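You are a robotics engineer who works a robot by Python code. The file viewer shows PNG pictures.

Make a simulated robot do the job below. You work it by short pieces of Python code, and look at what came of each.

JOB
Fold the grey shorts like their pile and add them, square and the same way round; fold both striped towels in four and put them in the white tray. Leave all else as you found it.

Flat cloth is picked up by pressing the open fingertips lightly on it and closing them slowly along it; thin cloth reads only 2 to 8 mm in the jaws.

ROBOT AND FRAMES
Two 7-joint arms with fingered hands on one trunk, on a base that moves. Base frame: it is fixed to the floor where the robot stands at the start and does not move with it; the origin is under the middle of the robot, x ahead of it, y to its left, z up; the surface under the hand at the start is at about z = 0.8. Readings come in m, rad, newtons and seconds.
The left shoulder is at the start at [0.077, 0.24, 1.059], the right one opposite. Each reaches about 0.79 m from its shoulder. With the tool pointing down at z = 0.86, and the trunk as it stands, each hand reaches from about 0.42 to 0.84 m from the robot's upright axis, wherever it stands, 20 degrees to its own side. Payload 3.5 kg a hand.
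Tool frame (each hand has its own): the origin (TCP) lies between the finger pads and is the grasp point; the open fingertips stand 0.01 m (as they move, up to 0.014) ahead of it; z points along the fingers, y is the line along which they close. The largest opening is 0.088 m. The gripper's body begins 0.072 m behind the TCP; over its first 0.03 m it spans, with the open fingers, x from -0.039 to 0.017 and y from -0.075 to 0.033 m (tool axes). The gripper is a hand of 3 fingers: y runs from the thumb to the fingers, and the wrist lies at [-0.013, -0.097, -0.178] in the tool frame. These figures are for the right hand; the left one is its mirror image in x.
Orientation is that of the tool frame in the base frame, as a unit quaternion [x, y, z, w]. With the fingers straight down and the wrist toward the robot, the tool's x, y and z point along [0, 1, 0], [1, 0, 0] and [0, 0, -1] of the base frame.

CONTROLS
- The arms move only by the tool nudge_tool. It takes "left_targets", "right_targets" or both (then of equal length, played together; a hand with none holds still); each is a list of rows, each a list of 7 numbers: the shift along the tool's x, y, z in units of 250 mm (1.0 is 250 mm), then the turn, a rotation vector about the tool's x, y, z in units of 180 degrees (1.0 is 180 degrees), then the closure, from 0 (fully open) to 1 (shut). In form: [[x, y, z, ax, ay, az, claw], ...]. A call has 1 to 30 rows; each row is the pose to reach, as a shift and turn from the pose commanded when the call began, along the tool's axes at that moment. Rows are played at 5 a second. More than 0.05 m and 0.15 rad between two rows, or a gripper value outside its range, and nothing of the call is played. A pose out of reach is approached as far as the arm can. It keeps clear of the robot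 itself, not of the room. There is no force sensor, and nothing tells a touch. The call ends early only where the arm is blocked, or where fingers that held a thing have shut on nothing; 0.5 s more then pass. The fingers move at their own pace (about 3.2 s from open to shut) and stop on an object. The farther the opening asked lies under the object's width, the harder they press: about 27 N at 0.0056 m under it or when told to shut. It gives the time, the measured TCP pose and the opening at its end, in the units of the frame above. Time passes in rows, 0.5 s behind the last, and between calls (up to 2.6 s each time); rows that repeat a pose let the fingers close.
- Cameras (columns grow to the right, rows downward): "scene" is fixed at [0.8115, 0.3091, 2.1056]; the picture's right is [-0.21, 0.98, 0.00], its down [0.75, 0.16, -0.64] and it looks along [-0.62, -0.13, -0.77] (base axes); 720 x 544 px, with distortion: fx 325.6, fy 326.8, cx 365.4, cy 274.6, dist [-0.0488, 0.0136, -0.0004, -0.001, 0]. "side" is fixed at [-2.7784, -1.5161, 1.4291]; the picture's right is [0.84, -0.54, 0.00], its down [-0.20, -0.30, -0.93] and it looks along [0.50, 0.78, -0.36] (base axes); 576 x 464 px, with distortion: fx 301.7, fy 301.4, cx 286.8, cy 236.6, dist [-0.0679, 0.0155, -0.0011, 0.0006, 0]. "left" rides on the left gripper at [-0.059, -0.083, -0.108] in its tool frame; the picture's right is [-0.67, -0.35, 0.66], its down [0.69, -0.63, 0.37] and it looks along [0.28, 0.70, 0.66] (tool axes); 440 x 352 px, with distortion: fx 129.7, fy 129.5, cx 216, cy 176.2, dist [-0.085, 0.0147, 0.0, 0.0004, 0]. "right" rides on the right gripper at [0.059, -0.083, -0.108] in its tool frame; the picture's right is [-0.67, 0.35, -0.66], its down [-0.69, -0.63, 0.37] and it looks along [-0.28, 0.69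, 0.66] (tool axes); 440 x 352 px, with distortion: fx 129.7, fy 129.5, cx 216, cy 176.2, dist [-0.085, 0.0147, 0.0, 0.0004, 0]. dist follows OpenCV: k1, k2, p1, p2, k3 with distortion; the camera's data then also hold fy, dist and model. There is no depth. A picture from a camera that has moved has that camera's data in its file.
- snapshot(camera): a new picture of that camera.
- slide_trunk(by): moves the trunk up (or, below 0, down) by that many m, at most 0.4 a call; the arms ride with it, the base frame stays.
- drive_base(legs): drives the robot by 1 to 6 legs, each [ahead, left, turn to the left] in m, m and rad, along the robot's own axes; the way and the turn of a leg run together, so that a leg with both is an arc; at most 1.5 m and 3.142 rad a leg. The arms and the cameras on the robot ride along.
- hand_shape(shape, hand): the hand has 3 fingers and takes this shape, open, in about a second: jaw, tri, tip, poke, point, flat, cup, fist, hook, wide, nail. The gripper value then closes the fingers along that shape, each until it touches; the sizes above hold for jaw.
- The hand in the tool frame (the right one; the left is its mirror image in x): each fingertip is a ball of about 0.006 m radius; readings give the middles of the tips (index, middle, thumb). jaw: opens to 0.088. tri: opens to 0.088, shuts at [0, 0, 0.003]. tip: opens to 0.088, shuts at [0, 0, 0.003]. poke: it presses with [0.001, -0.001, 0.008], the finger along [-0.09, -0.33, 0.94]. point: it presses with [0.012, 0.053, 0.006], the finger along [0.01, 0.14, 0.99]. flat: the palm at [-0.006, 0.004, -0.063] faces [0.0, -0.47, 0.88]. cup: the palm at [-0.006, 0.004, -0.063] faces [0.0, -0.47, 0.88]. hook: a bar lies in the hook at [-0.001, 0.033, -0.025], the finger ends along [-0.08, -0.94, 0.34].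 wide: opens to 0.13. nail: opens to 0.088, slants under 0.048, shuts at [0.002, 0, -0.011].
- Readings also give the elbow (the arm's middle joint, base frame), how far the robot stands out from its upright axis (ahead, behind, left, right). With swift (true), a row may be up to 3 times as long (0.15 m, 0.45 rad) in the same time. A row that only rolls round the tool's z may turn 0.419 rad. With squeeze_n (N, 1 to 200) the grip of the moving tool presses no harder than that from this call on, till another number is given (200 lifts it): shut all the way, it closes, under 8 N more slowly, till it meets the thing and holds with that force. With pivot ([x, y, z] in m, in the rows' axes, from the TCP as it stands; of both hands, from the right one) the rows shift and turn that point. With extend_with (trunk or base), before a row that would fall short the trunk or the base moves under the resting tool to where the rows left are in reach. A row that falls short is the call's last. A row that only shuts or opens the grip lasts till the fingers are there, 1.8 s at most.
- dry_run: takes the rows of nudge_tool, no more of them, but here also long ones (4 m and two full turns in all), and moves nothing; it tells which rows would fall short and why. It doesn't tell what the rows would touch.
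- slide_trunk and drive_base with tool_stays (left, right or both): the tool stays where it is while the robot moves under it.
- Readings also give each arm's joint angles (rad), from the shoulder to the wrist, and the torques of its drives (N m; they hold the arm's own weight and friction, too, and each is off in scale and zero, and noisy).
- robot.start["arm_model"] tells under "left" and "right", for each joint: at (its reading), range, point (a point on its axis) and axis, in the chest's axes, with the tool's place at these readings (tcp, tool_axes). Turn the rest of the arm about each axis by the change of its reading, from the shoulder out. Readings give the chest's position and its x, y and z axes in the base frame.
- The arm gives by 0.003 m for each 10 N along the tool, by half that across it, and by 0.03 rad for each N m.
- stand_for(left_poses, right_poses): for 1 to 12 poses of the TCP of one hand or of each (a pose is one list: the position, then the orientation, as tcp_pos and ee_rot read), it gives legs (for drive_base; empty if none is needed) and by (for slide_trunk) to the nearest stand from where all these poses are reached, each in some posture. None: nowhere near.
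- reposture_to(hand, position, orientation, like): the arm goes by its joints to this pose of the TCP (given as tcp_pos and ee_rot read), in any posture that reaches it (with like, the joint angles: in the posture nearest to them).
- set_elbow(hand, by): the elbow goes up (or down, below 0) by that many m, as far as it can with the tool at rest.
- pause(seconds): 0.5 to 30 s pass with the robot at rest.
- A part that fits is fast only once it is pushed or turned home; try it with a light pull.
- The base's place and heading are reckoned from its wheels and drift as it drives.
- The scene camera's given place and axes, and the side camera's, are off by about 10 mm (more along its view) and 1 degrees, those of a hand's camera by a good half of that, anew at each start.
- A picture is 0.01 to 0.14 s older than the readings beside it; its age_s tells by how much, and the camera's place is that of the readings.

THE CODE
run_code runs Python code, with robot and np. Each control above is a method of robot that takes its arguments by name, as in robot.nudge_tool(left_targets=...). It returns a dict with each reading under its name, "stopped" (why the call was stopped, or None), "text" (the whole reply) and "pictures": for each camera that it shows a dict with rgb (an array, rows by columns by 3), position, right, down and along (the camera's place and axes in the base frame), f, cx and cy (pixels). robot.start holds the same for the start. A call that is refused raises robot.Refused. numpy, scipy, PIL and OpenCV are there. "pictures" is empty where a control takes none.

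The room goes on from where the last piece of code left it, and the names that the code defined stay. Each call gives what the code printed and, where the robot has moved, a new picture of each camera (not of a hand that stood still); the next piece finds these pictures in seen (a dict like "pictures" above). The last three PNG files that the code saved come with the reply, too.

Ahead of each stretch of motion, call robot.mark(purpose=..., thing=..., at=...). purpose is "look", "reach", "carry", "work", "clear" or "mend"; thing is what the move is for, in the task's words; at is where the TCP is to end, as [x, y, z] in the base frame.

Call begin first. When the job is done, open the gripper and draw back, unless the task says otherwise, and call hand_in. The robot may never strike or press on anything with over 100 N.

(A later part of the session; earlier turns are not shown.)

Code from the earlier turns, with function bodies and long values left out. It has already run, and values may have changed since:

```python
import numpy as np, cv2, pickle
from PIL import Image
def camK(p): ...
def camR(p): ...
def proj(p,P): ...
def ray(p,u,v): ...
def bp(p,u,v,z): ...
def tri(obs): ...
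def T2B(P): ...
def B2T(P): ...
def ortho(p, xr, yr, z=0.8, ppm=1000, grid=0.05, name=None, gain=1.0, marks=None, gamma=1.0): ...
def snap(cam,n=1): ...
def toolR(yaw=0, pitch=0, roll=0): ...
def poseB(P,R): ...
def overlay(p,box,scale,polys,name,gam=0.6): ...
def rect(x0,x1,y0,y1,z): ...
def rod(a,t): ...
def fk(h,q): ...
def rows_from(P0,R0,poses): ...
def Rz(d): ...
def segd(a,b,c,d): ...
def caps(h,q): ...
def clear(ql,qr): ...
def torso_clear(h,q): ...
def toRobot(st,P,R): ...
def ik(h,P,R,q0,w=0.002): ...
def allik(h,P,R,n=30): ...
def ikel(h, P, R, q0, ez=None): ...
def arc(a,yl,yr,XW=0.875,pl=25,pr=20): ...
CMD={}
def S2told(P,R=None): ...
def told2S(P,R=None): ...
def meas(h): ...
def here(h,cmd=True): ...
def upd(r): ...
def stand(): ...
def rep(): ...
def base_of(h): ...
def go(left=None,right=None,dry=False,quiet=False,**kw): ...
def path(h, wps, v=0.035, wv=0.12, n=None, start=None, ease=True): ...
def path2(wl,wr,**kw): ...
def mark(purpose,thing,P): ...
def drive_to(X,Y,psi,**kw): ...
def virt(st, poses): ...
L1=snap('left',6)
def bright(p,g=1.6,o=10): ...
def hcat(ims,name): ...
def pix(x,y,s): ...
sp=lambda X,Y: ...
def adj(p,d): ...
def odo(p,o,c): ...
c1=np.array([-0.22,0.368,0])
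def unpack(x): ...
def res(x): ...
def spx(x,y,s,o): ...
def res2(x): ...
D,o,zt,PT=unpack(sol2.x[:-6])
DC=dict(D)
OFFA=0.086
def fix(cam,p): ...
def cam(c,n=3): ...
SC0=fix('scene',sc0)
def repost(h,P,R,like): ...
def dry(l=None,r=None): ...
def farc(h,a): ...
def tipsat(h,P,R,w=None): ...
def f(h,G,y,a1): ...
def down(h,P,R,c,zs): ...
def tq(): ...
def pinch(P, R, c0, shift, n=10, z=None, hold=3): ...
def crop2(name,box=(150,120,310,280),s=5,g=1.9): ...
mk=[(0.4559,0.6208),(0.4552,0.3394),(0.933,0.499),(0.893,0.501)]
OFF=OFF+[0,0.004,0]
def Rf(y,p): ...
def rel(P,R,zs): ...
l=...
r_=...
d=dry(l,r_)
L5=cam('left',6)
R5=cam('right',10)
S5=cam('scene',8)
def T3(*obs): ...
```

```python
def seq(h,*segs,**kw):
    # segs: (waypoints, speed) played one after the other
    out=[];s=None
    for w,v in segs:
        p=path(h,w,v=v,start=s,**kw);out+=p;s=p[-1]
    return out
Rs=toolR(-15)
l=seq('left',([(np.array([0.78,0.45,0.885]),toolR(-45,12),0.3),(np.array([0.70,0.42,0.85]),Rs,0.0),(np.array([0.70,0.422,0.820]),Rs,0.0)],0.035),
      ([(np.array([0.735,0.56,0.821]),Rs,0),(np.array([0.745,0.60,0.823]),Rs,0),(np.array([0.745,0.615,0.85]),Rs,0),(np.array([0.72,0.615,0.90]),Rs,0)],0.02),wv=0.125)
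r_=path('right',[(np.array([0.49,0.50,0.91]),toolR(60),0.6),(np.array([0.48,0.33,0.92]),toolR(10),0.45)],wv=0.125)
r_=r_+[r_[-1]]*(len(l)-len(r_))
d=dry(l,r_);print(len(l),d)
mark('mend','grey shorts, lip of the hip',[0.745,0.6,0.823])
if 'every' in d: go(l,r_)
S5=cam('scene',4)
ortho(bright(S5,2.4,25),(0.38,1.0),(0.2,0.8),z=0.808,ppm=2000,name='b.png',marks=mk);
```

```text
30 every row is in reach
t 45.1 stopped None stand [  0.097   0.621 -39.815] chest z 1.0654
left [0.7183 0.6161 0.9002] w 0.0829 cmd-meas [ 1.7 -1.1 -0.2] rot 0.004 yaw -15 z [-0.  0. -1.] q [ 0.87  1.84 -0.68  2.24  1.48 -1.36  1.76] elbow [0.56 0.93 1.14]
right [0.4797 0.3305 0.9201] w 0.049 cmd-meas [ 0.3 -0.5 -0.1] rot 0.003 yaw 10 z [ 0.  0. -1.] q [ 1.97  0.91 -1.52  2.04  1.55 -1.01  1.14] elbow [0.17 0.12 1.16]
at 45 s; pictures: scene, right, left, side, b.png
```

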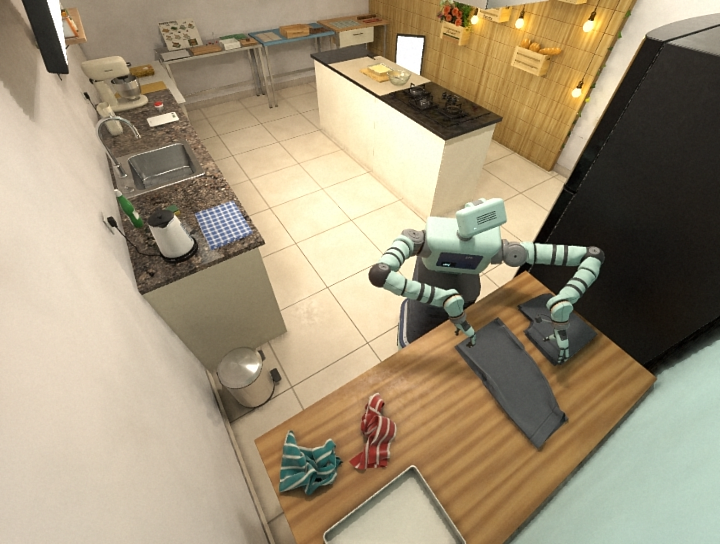

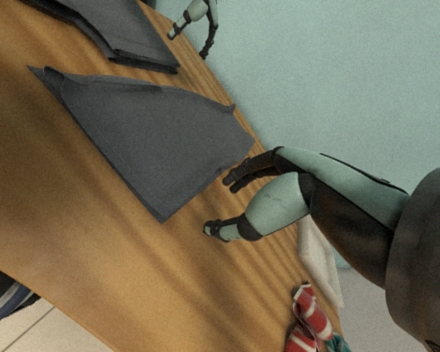

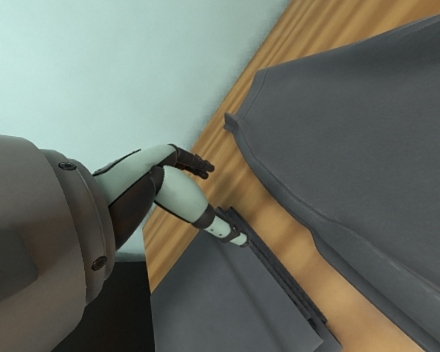

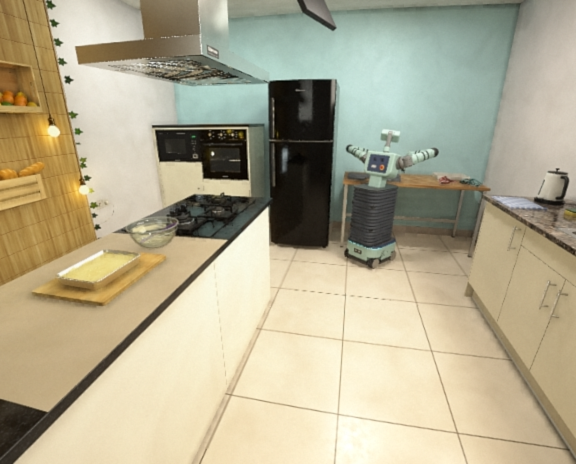

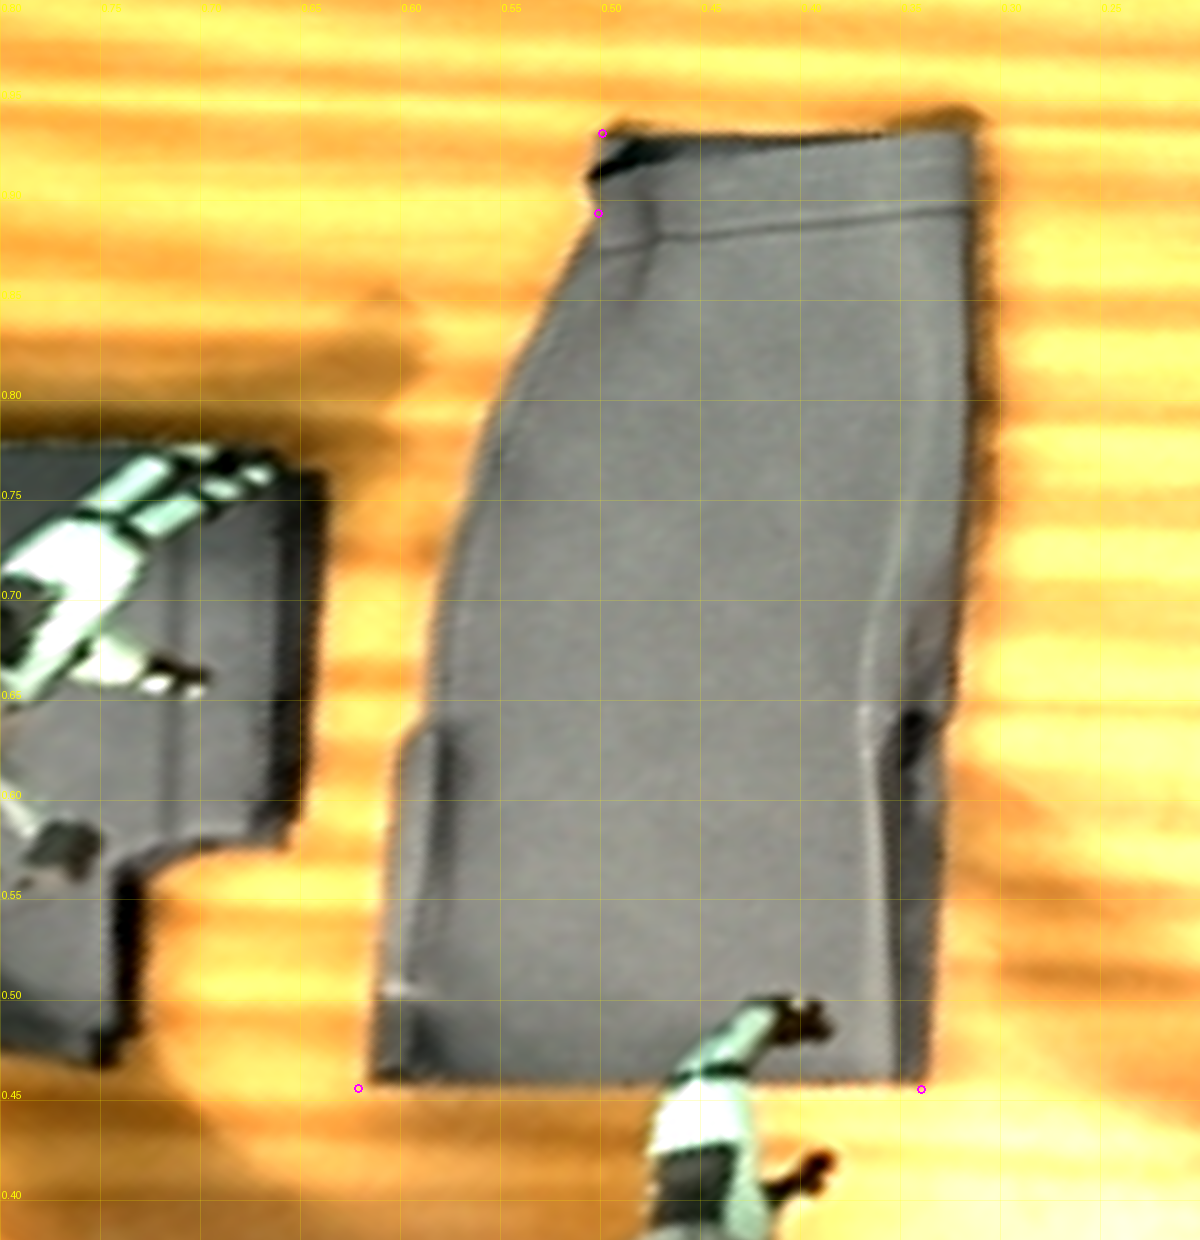

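```python
L6=cam('left',6);R6=cam('right',10)
Image.fromarray(bright(L6,2.2,15)['rgb'][0:352,190:440]).resize((1000,1408),Image.BICUBIC).save('a.png')
Image.fromarray(bright(R6,2.4,15)['rgb'][40:240,10:270]).resize((1690,1300),Image.BICUBIC).save('b.png')
A=ortho(bright(L6,2.2,15),(0.42,0.97),(0.28,0.68),z=0.808,ppm=2200,marks=mk);B=ortho(bright(R6,2.4,15),(0.42,0.97),(0.28,0.68),z=0.808,ppm=2200,marks=mk);hcat([A,B],'c.png')
```

```text
at 45 s; pictures: a.png, b.png, c.png
```

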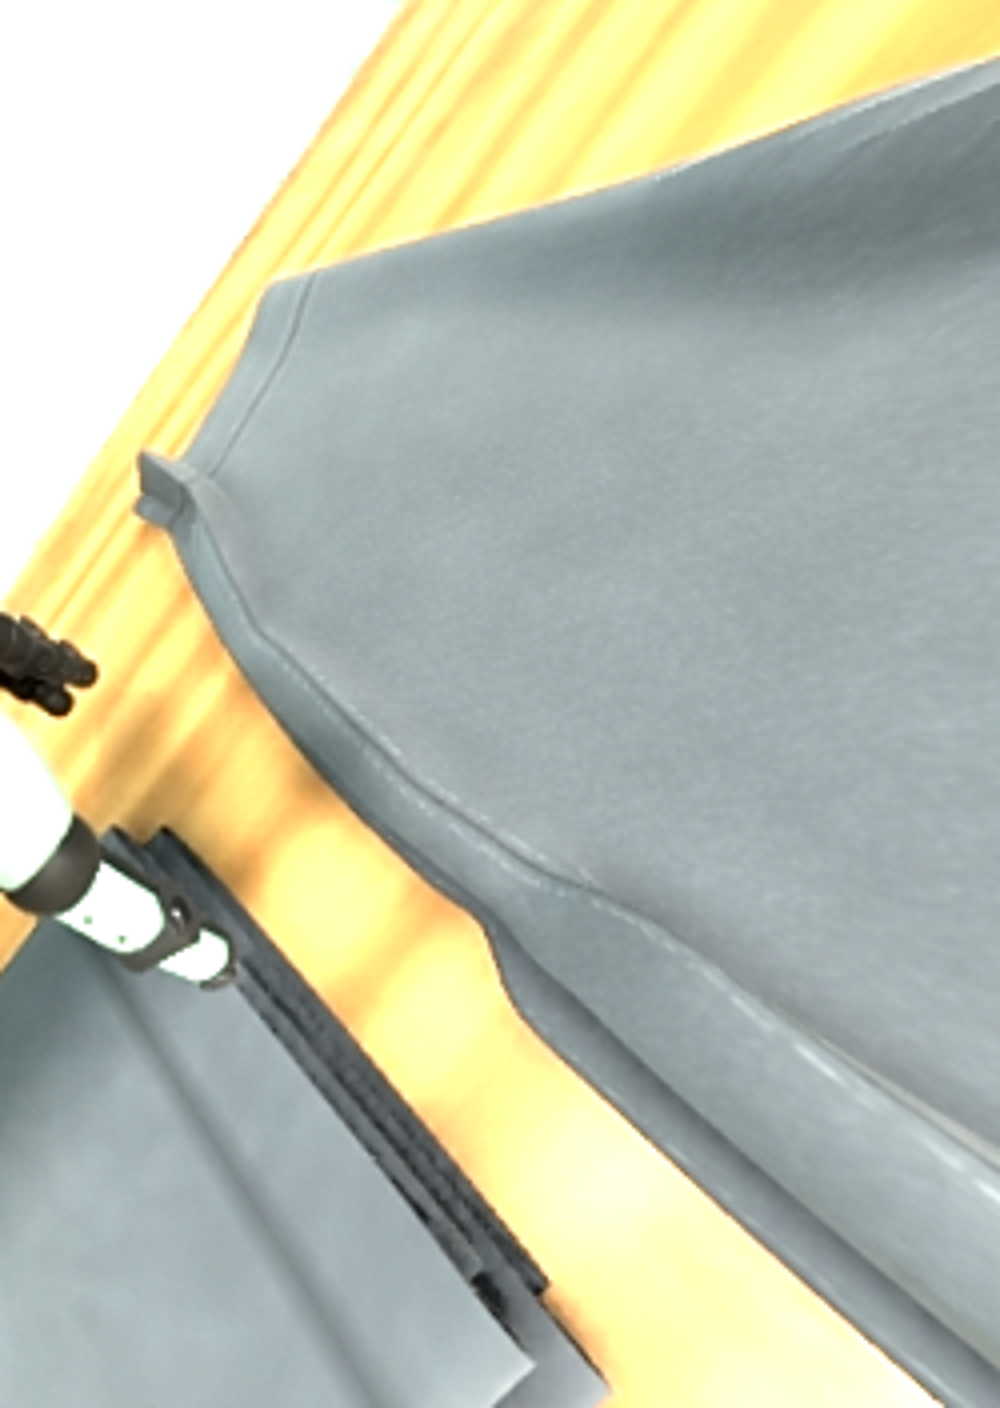

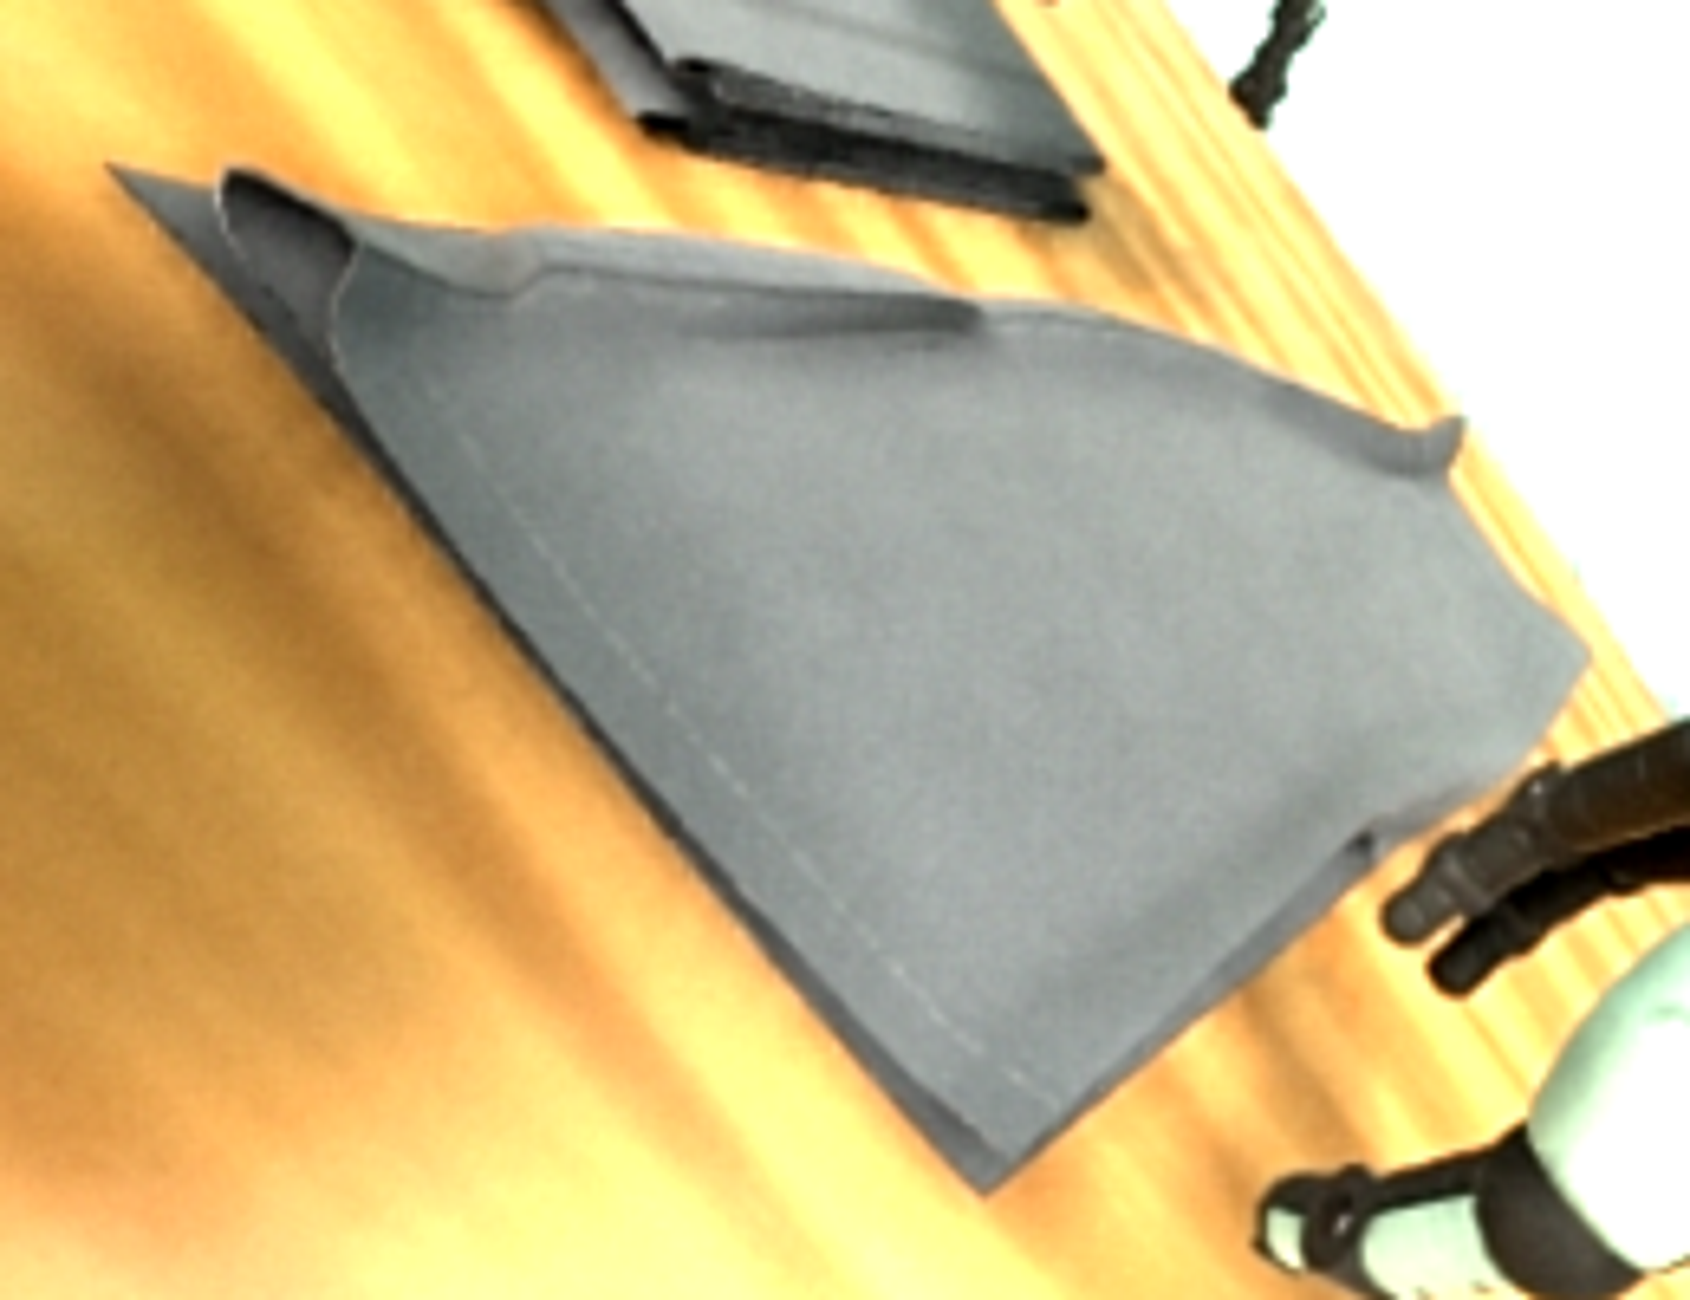

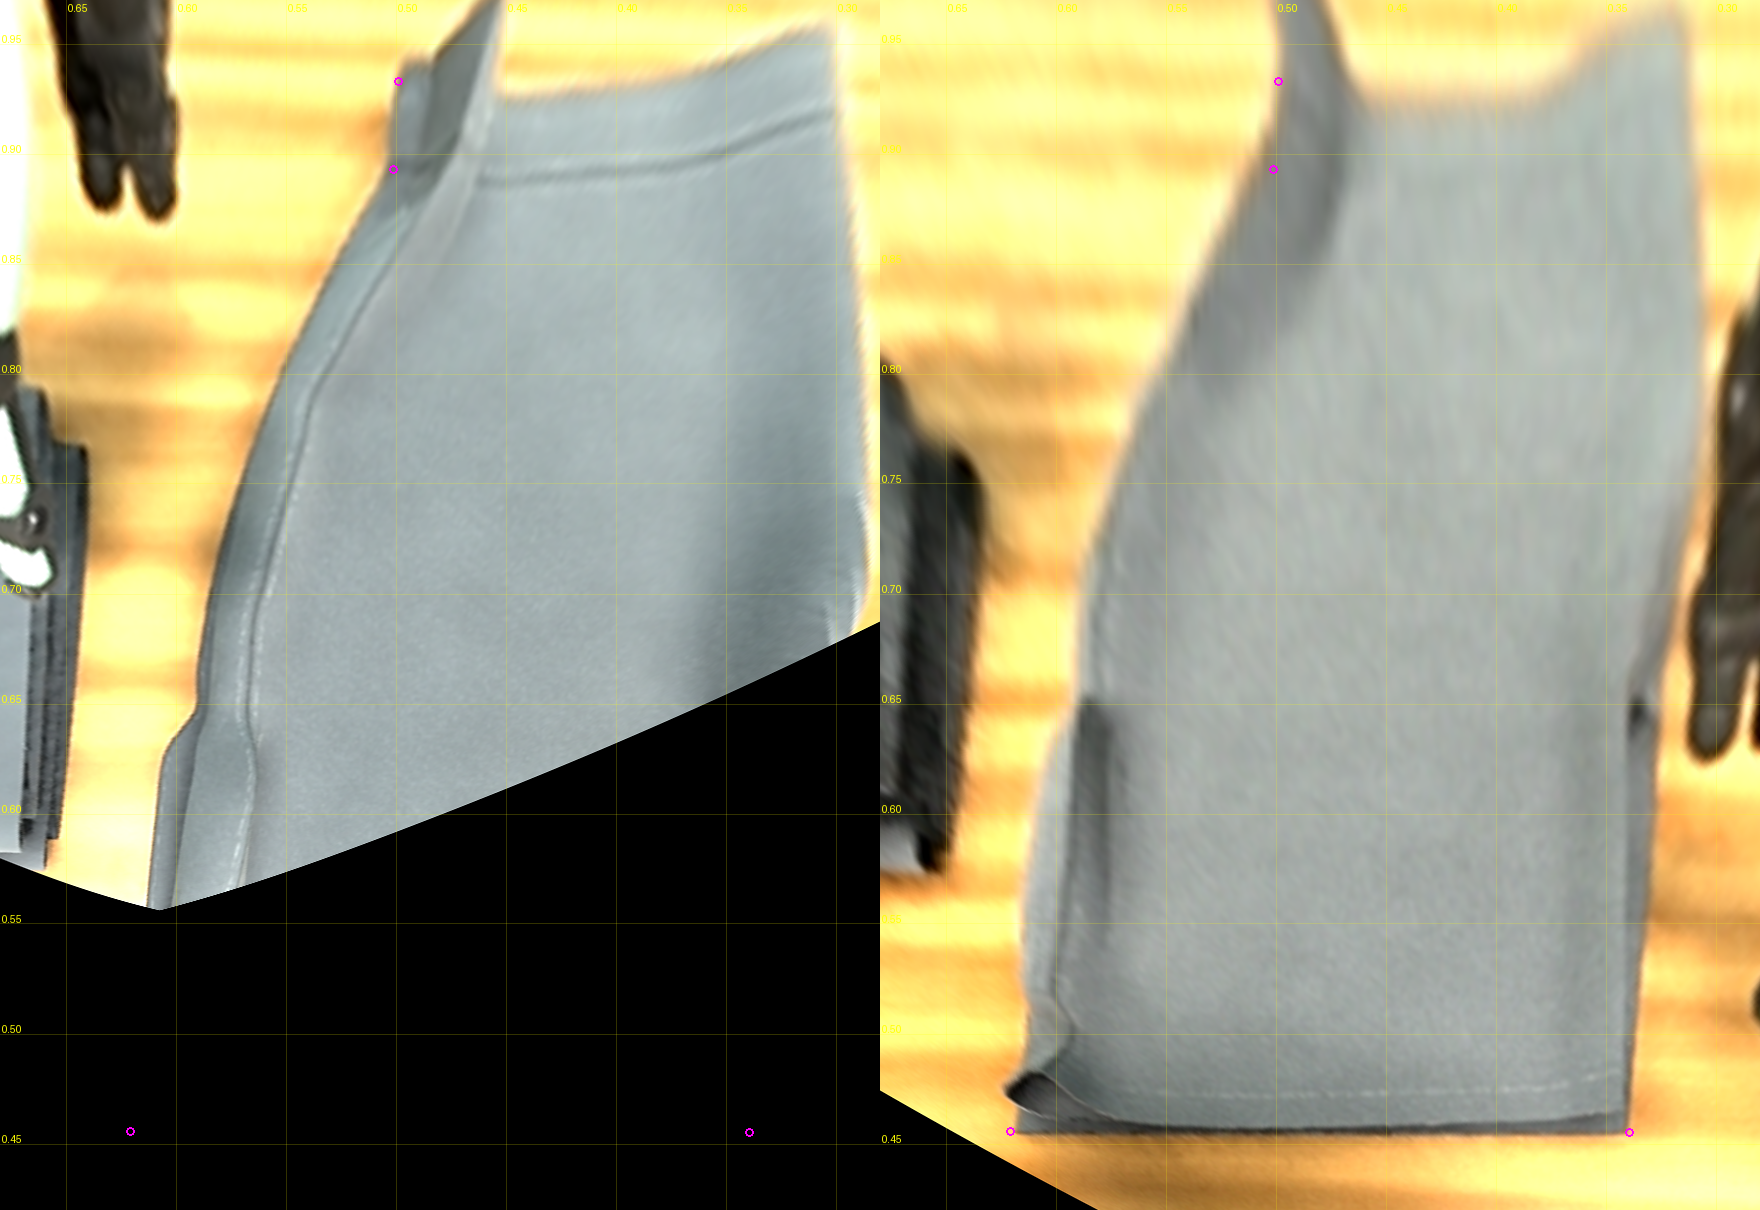

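```python
def harc(h,a,X0=0.501,X1=0.812,p1=-8,zend=0.83):
    t=a/180;Y,y={'left':(0.585,-8),'right':(0.372,8)}[h];r=(X1-X0)/2
    return np.array([X0+r-r*np.cos(np.deg2rad(a)),Y,0.812+(zend-0.812)*t+(r+0.01)*np.sin(np.deg2rad(a))]),toolR(y*(1-t),4+(p1-4)*t),1
for Xb in (0.07,0.09,0.11):
    s2=(Xb,0.43,0)
    f=lambda h:virt(s2,[(np.array([0.55,harc(h,0)[0][1],0.9]),harc(h,0)[1]),(harc(h,0)[0]-[0.024,0,0],harc(h,0)[1])]+[harc(h,a) for a in (0,30,60,90,120,150,180)]+[(harc(h,180)[0]+[0.07,0,0],toolR(0,5))])
    print(Xb,dry(f('left'),f('right')))
# fridge front edge
for p,uvs in ((R5,[(207,73),(255,3)]),(SC0,[(516,272),(560,194)]),):
    for uv in uvs:
        d=B2T(ray(p,*uv));o_=B2T(p['position']);print([np.round(o_+d*(y-o_[1])/d[1],3) for y in (1.0,1.05,1.1)])
Image.fromarray(bright(R5,2.4,5)['rgb'][0:200,150:440]).resize((1450,1000),Image.BICUBIC).save('a.png')
```

```text
0.07 left hand would fall short: row 2, 10 (row 2: joint 4 at its end (1 is at the shoulder); short by 0.033 m and 0.0 rad // right hand would fall short: row 10 (row 10: the arm is stretched; short by 0.055 m and 0.192 rad
0.09 left hand would fall short: row 2, 3, 4 (row 2: joint 4 at its end (1 is at the shoulder); short by 0.081 m and 0.0 rad; another posture of the arm reaches the last pose // right hand would fall short: row 10 (row 10: the arm is stretched; short by 0.011 m and 0.035 rad
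0.11 left hand would fall short: row 2, 3, 4 (row 2: joint 4 at its end (1 is at the shoulder); short by 0.112 m and 0.0 rad; another posture of the arm reaches the last pose // right hand would fall short: row 2 (row 2: joint 4, 7 at its end (1 is at the shoulder); short by 0.029 m and 0.0 rad; another posture of the arm reaches the last pose
[array([0.284, 1.   , 0.719]), array([0.268, 1.05 , 0.689]), array([0.252, 1.1  , 0.659])]
[array([0.291, 1.   , 0.918]), array([0.276, 1.05 , 0.91 ]), array([0.261, 1.1  , 0.902])]
[array([0.287, 1.   , 0.712]), array([0.268, 1.05 , 0.661]), array([0.249, 1.1  , 0.61 ])]
[array([0.288, 1.   , 1.248]), array([0.269, 1.05 , 1.217]), array([0.251, 1.1  , 1.185])]
at 45 s; pictures: scene, side, a.png
```

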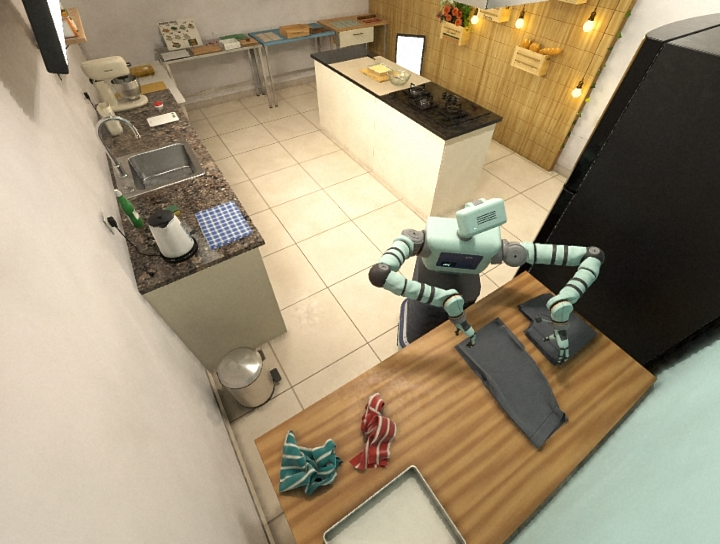

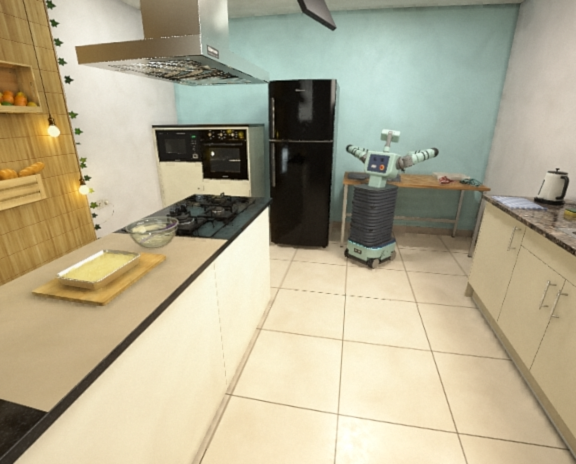

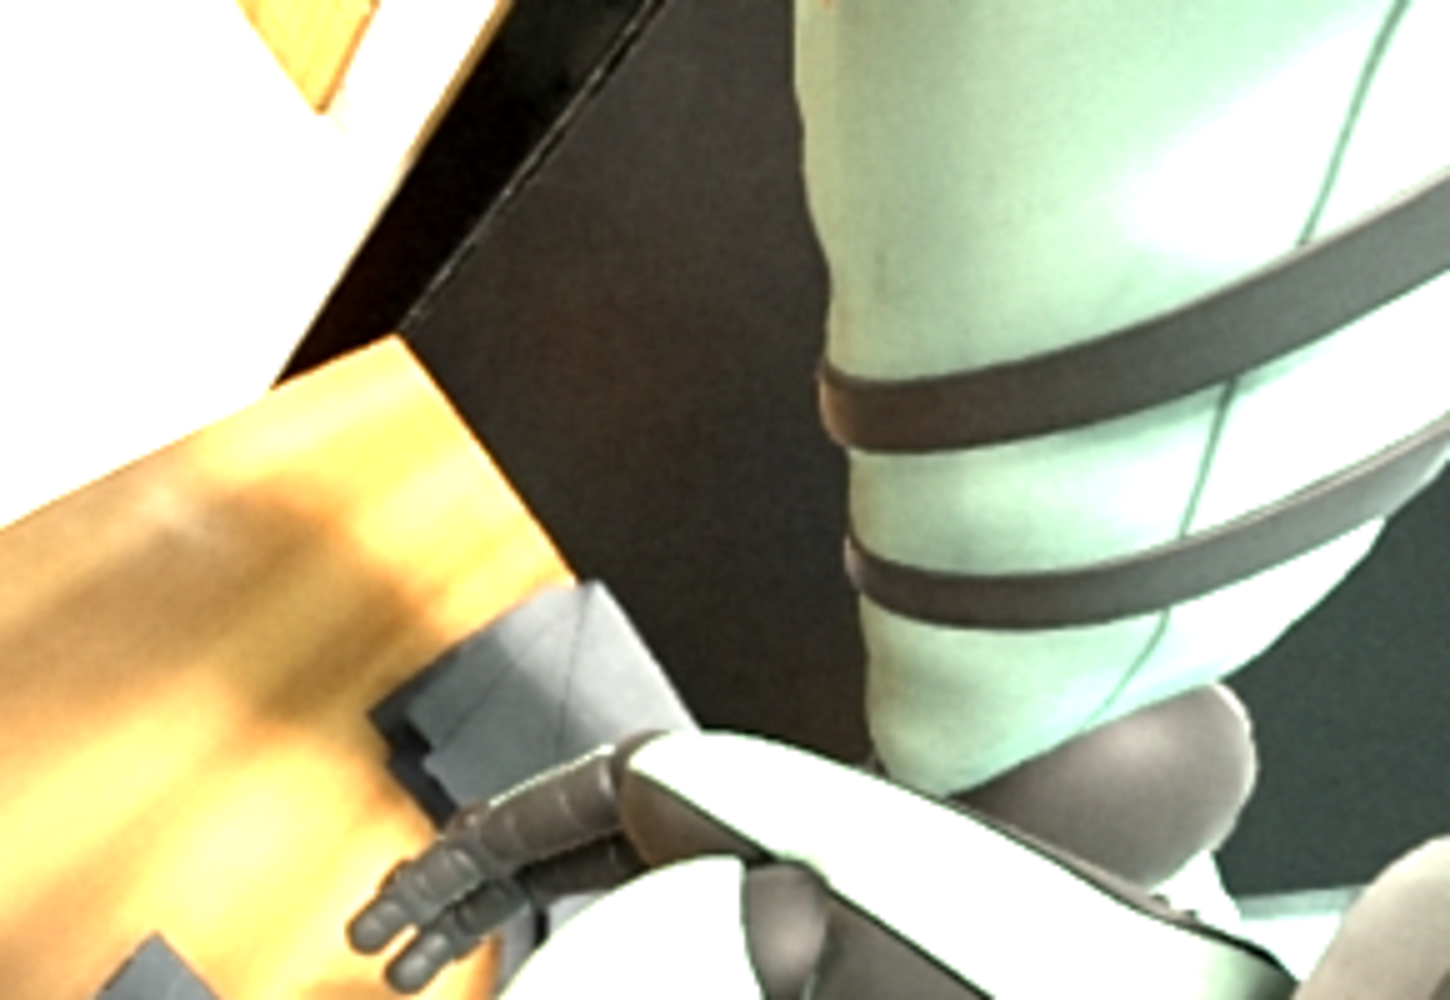

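```python
s2=(0.04,0.43,0);s3=(0.125,0.43,0)
f=lambda h:virt(s2,[(np.array([0.55,harc(h,0)[0][1],0.9]),harc(h,0)[1]),(harc(h,0)[0]-[0.026,0,0],harc(h,0)[1])]+[harc(h,a) for a in (0,30,60,75)])+virt(s3,[harc(h,a) for a in (105,120,150,180)]+[(harc(h,180)[0]+[0.07,0,0],toolR(0,5))])
d=dry(f('left'),f('right'));print(d)
if 'every' in d:
    mark('reach','grey shorts, hems',[0.477,0.585,0.812])
    drive_to(*s2);CMD.clear()
    L7=cam('left',4);R7=cam('right',8)
    A=ortho(bright(L7,1.7),(0.32,1.08),(0.45,1.0),z=0.803,ppm=1500,marks=mk);B=ortho(bright(R7,2,5),(0.32,1.08),(0.2,0.8),z=0.803,ppm=1500,marks=mk);hcat([A,B],'c.png')
```

```text
every row is in reach
t 47.5 stopped None stand [ 0.041  0.431 -0.281] chest z 1.0654
left [0.524  0.8219 0.8996] w 0.0829 cmd-meas [1.  1.5 0.4] rot 0.006 yaw 25 z [-0.  0. -1.] q [ 0.87  1.84 -0.68  2.24  1.48 -1.36  1.76] elbow [0.2  0.96 1.14]
right [0.523  0.4498 0.92  ] w 0.049 cmd-meas [-1.7  1.  -0. ] rot 0.008 yaw 50 z [-0.  0. -1.] q [ 1.97  0.91 -1.52  2.04  1.55 -1.01  1.14] elbow [0.42 0.09 1.16]
at 48 s; pictures: scene, right, left, side, c.png
```

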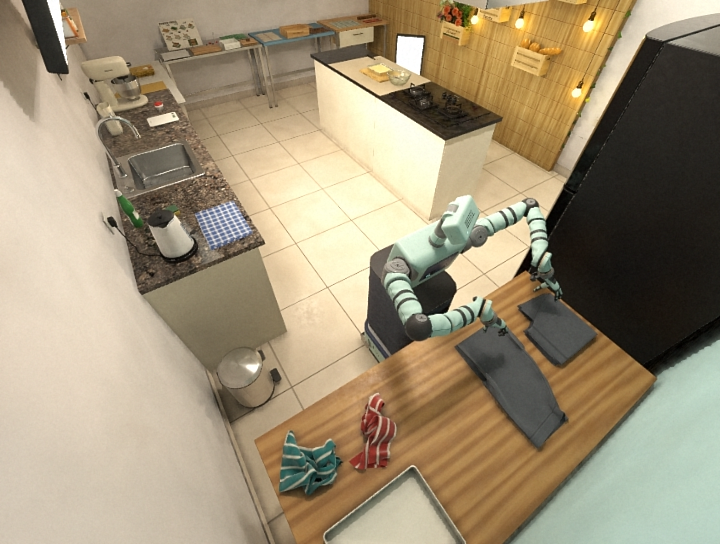

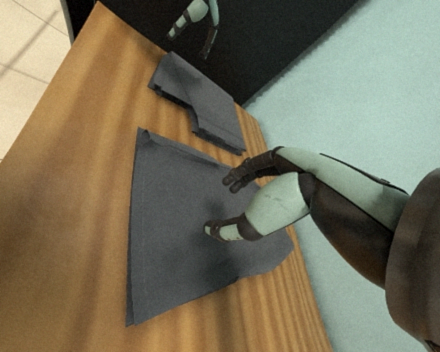

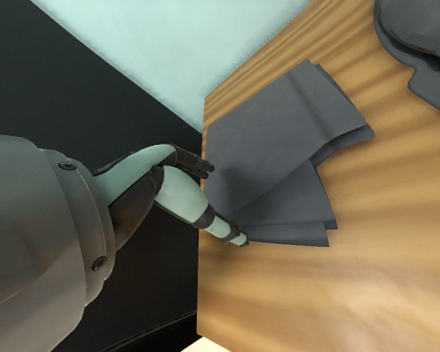

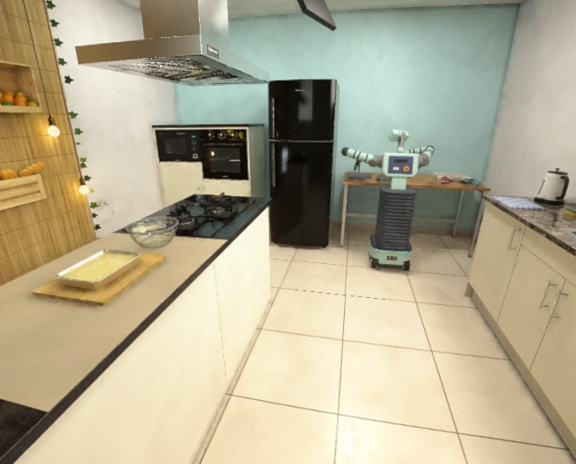

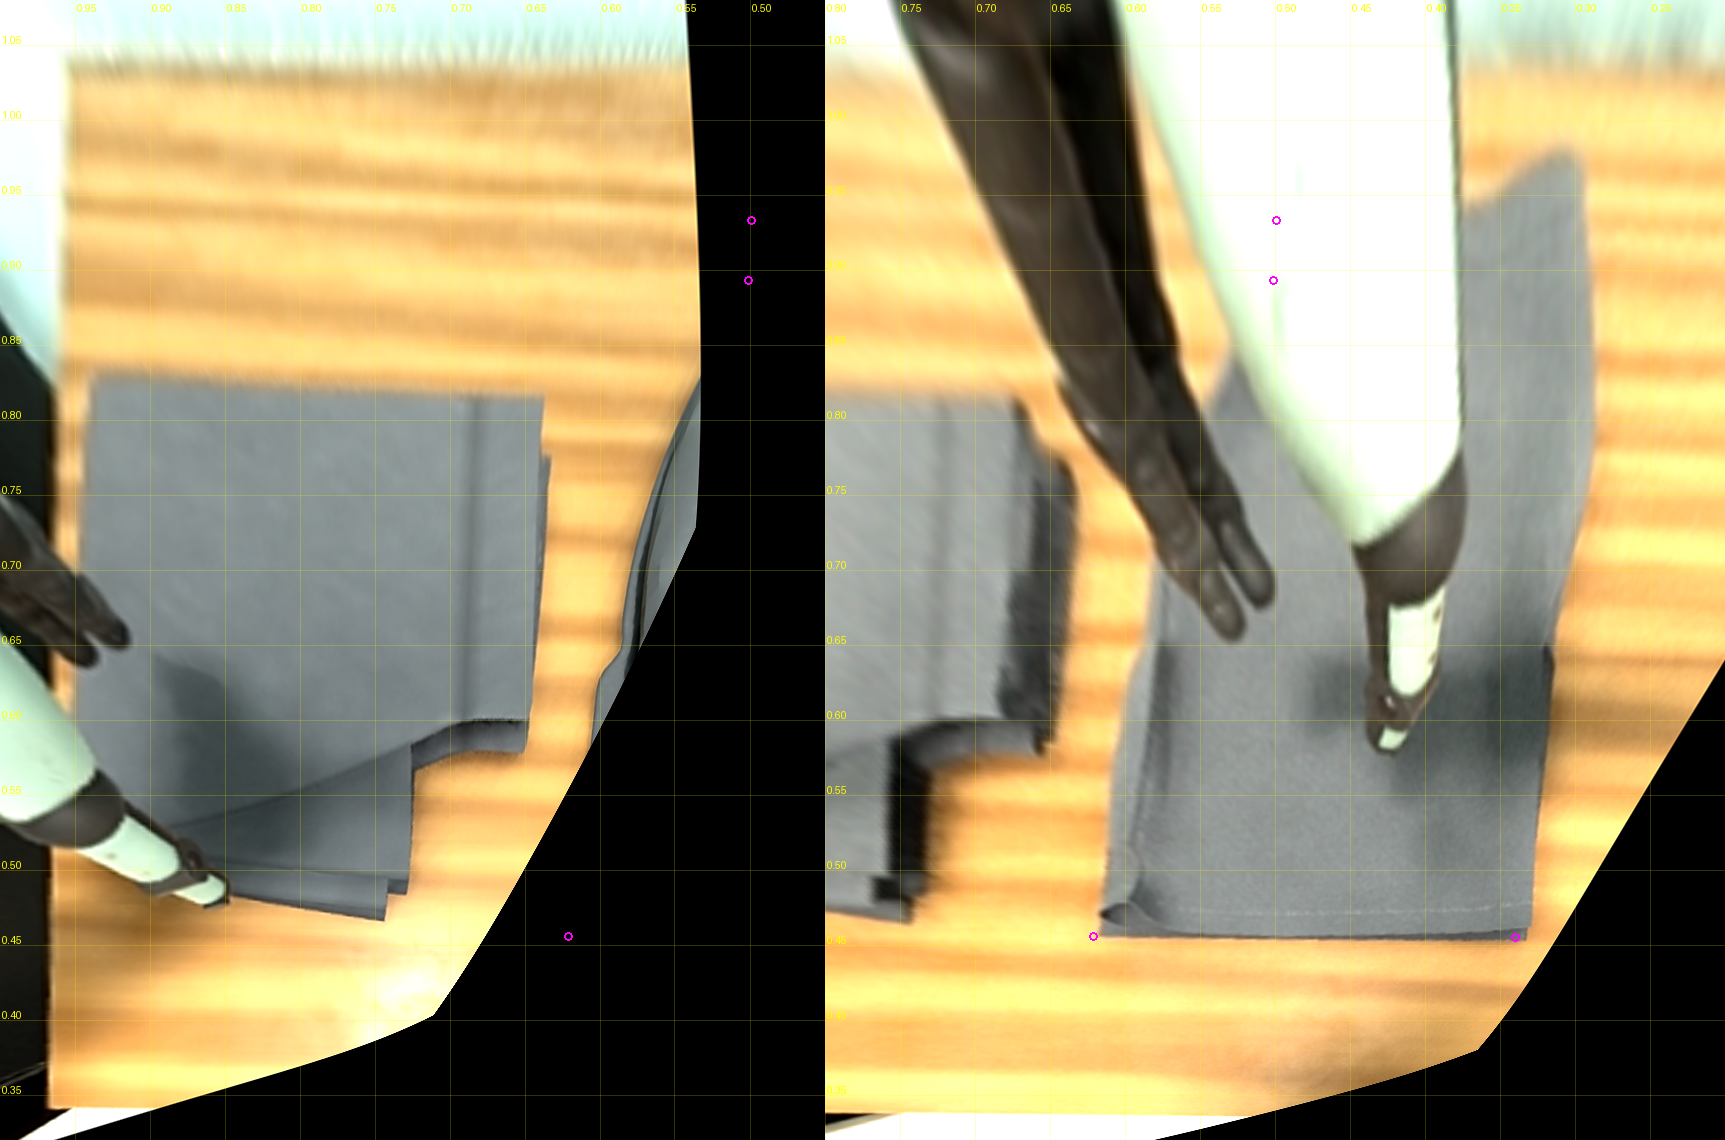

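```python
def recal(about,shift,rot):
    # a thing seen by the hands at P truly lies at Rz(rot)(P-about)+about+shift
    global OFF,OFFA
    c=np.array([0.6,0.3,0]);a=np.r_[about,0.];s=np.r_[shift,0.]
    Pold=Rz(-rot)@(c-a-s)+a; told=B2T(S2told(Pold))
    OFFA=OFFA-rot;OFF=told-c
recal([0.456,0.48],[0.001,0.004],0.5);print(OFF,OFFA)
L7=cam('left',6);R7=cam('right',8)
A=ortho(bright(L7,2.0),(0.44,0.82),(0.6,0.98),z=0.824,ppm=2400,grid=0.02);B=ortho(bright(SC0,2.6,20),(0.44,0.82),(0.6,0.98),z=0.824,ppm=2400,grid=0.02);hcat([A,B],'c.png')
# fridge foot line seen by the left camera
Image.fromarray(bright(L7,4.0,5)['rgb'][230:352,60:260]).resize((1200,732),Image.BICUBIC).save('a.png')
for uv in ((107,348),(195,313)): print(B2T(bp(L7,*uv,0.0)),[np.round(B2T(L7['position'])+B2T(ray(L7,*uv))*(y-B2T(L7['position'])[1])/B2T(ray(L7,*uv))[1],3) for y in (1.0,1.05,1.1)])
```

```text
[0.00039674 0.0052552  0.        ] -0.41400000000000003
[-0.89797861  3.90321172  0.        ] [array([0.358, 1.   , 0.926]), array([0.337, 1.05 , 0.91 ]), array([0.315, 1.1  , 0.894])]
[-0.0548264   1.88907791  0.        ] [array([0.352, 1.   , 0.781]), array([0.329, 1.05 , 0.737]), array([0.306, 1.1  , 0.693])]
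at 48 s; pictures: c.png, a.png
```

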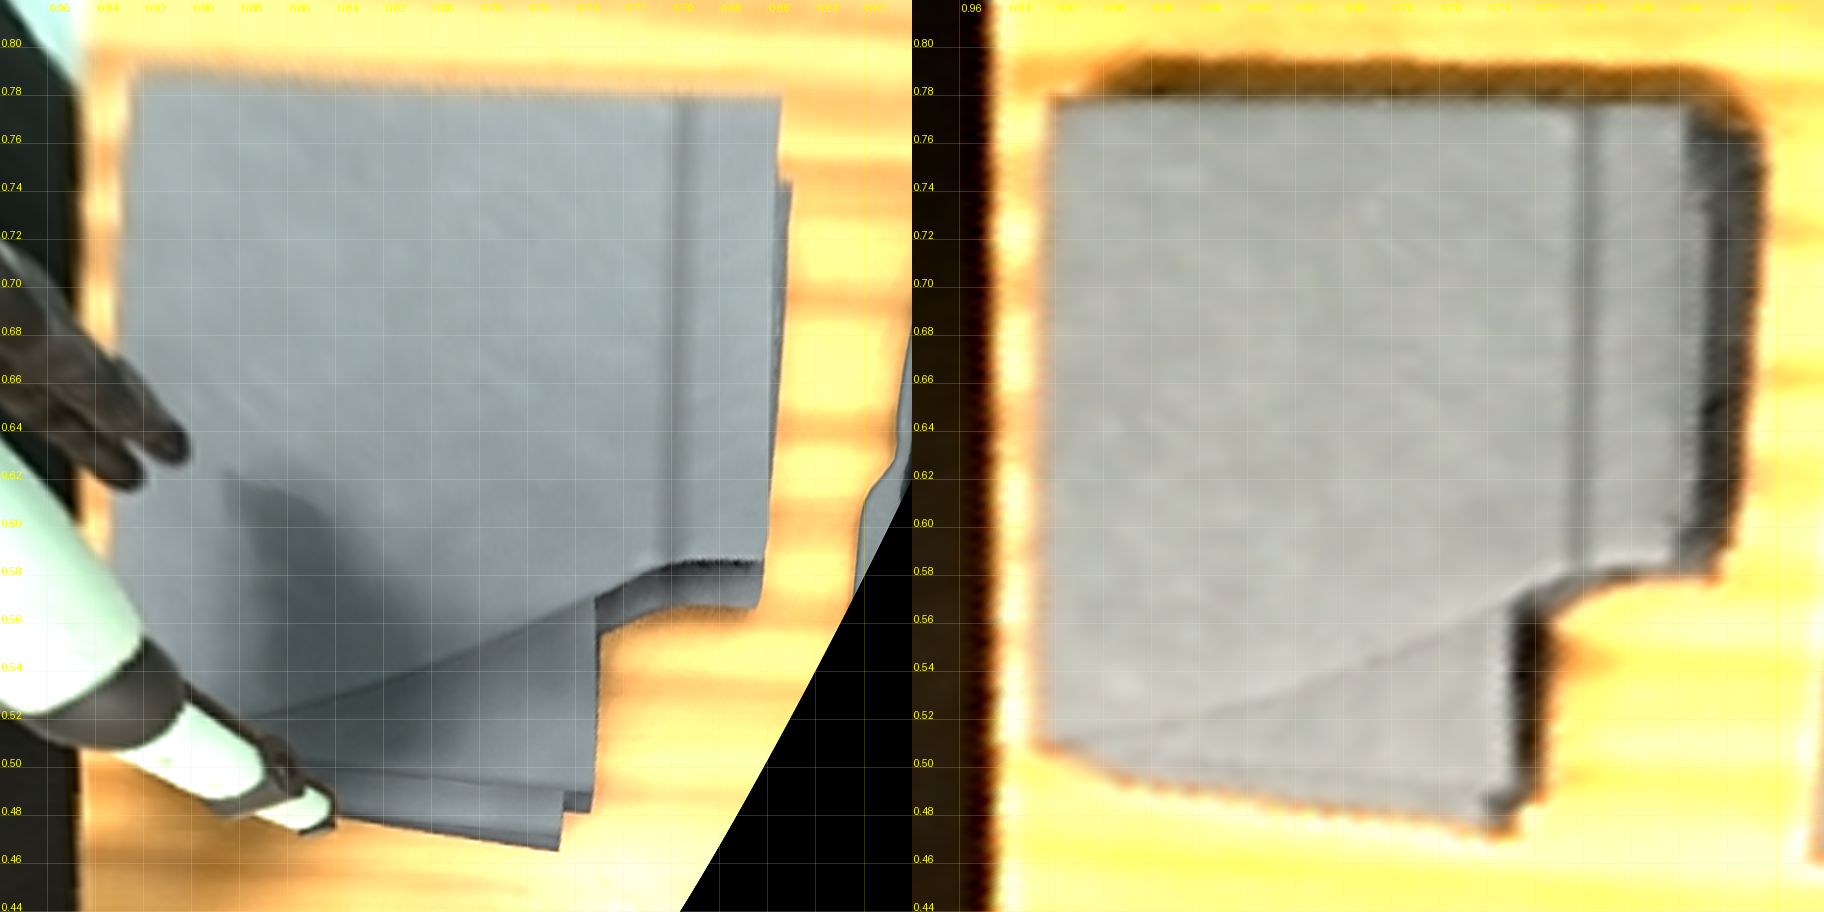

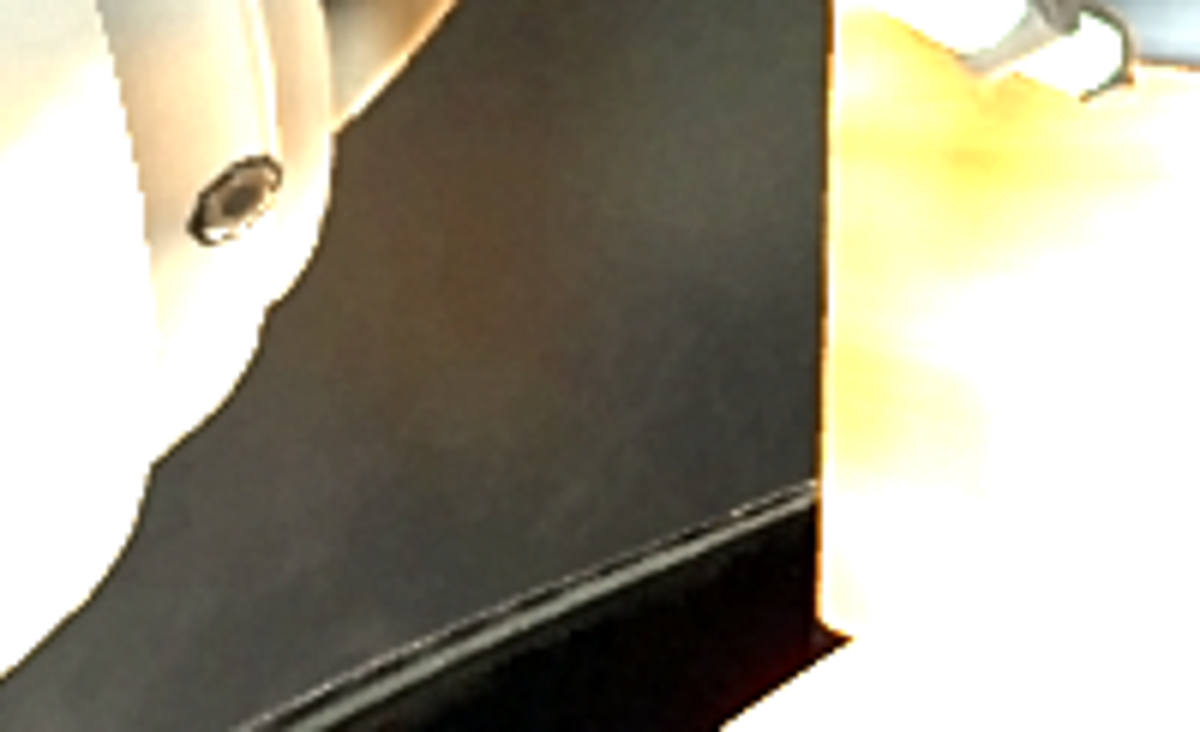

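```python
HL=np.array([0.476,0.587,0.811]);HR=np.array([0.476,0.370,0.811]);RHL=toolR(-6,4);RHR=toolR(6,4)
l=seq('left',([(np.array([0.535,0.63,0.885]),toolR(5),0),(np.array([0.545,0.562,0.845]),toolR(-3),0),(np.array([0.545,0.565,0.8145]),toolR(-3),0)],0.033),
      ([(np.array([0.546,0.595,0.815]),toolR(-3),0),(np.array([0.547,0.622,0.820]),toolR(-3),0),(np.array([0.54,0.626,0.85]),toolR(-3),0.05)],0.014),
      ([(np.array([0.50,0.605,0.872]),RHL,0.3),(HL+[0,0,.05],RHL,0.43)],0.02))
r_=path('right',[(np.array([0.49,0.385,0.90]),toolR(15,3),0.43),(HR+[0,0,.05],RHR,0.43)],wv=0.11)
d=dry(l,r_);print(len(l),d)
mark('reach','grey shorts, hems',HL)
if 'every' in d: go(l,r_)
L8=cam('left',4);R8=cam('right',8)
mkk=list(tipsat('left',HL,RHL,0.05))+list(tipsat('right',HR,RHR,0.05))
A=ortho(bright(L8,2.0),(0.42,0.70),(0.4,0.68),z=0.805,ppm=3200,grid=0.02,marks=mkk);B=ortho(bright(R8,2.3,5),(0.42,0.70),(0.3,0.58),z=0.805,ppm=3200,grid=0.02,marks=mkk);hcat([A,B],'c.png')
crop2('a.png',box=(100,20,400,312),s=3)
```

```text
24 every row is in reach
!! clock: 53.3
left_tcp_pos: [-0.078, 0.7595, 0.8689]
left_ee_rot: [0.44, 0.897, 0.036, 0.02]
left_width: 0.0499
left_shape: jaw
left_fingertips: [[-0.0047, 0.0305, 0.0029], [0.0094, 0.0315, 0.0038], [-0.0004, -0.0315, 0.0032]]
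left_joint angles: [0.735, 0.67, -0.393, 2.517, 1.47, -2.519, 1.871]
left_joint torques: [9.84, 4.77, 3.51, 2.6, -0.25, -0.1, 0.09]
left_elbow: [-0.369, 0.807, 0.856]
right_tcp_pos: [0.0714, 0.6017, 0.8615]
right_ee_rot: [0.337, 0.941, 0.033, 0.013]
right_width: 0.0509
right_shape: jaw
right_fingertips: [[0.0057, 0.0308, 0.0042], [-0.0103, 0.0303, 0.003], [-0.0003, -0.0322, 0.0026]]
right_joint angles: [1.988, 0.904, -1.747, 2.431, 1.318, -1.677, 2.546]
right_joint torques: [10.29, 2.45, 4.12, -0.13, -0.38, -0.38, 0.13]
right_elbow: [0.231, 0.371, 1.156]
left joints allow a turn about the tool's z of: [5.585, 0.0]
right joints allow a turn about the tool's z of: [0.349, -1.047]
trunk travel left (down, up): [-0.149, 0.305]
robot x, y, heading: [-0.2812, 0.343, 0.782]
stands out: [0.49, 0.25, 0.46, 0.42]
chest position: [-0.2454, 0.3782, 1.0655]
chest axes: [[0.6838, 0.6869, -0.2463], [-0.7087, 0.7055, 0.0002], [0.1739, 0.1744, 0.9692]]
stopped in row 24 (left hand): the arm was blocked; the commanded pose is now the measured one
t 53.3 stopped stopped in row 24 (left hand): the arm was blocked; the commanded pose is now the measured one stand [0.042 0.432 0.219] chest z 1.0655
left [0.4794 0.5861 0.8689] w 0.0499  yaw -7 z [ 0.08 -0.01 -1.  ] q [ 0.74  0.67 -0.39  2.52  1.47 -2.52  1.87] elbow [0.31 0.82 0.86]
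right [0.4751 0.3688 0.8615] w 0.0509  yaw 6 z [ 0.07  0.01 -1.  ] q [ 1.99  0.9  -1.75  2.43  1.32 -1.68  2.55] elbow [0.43 0.09 1.16]
at 53 s; pictures: scene, right, left, side, c.png, a.png
```

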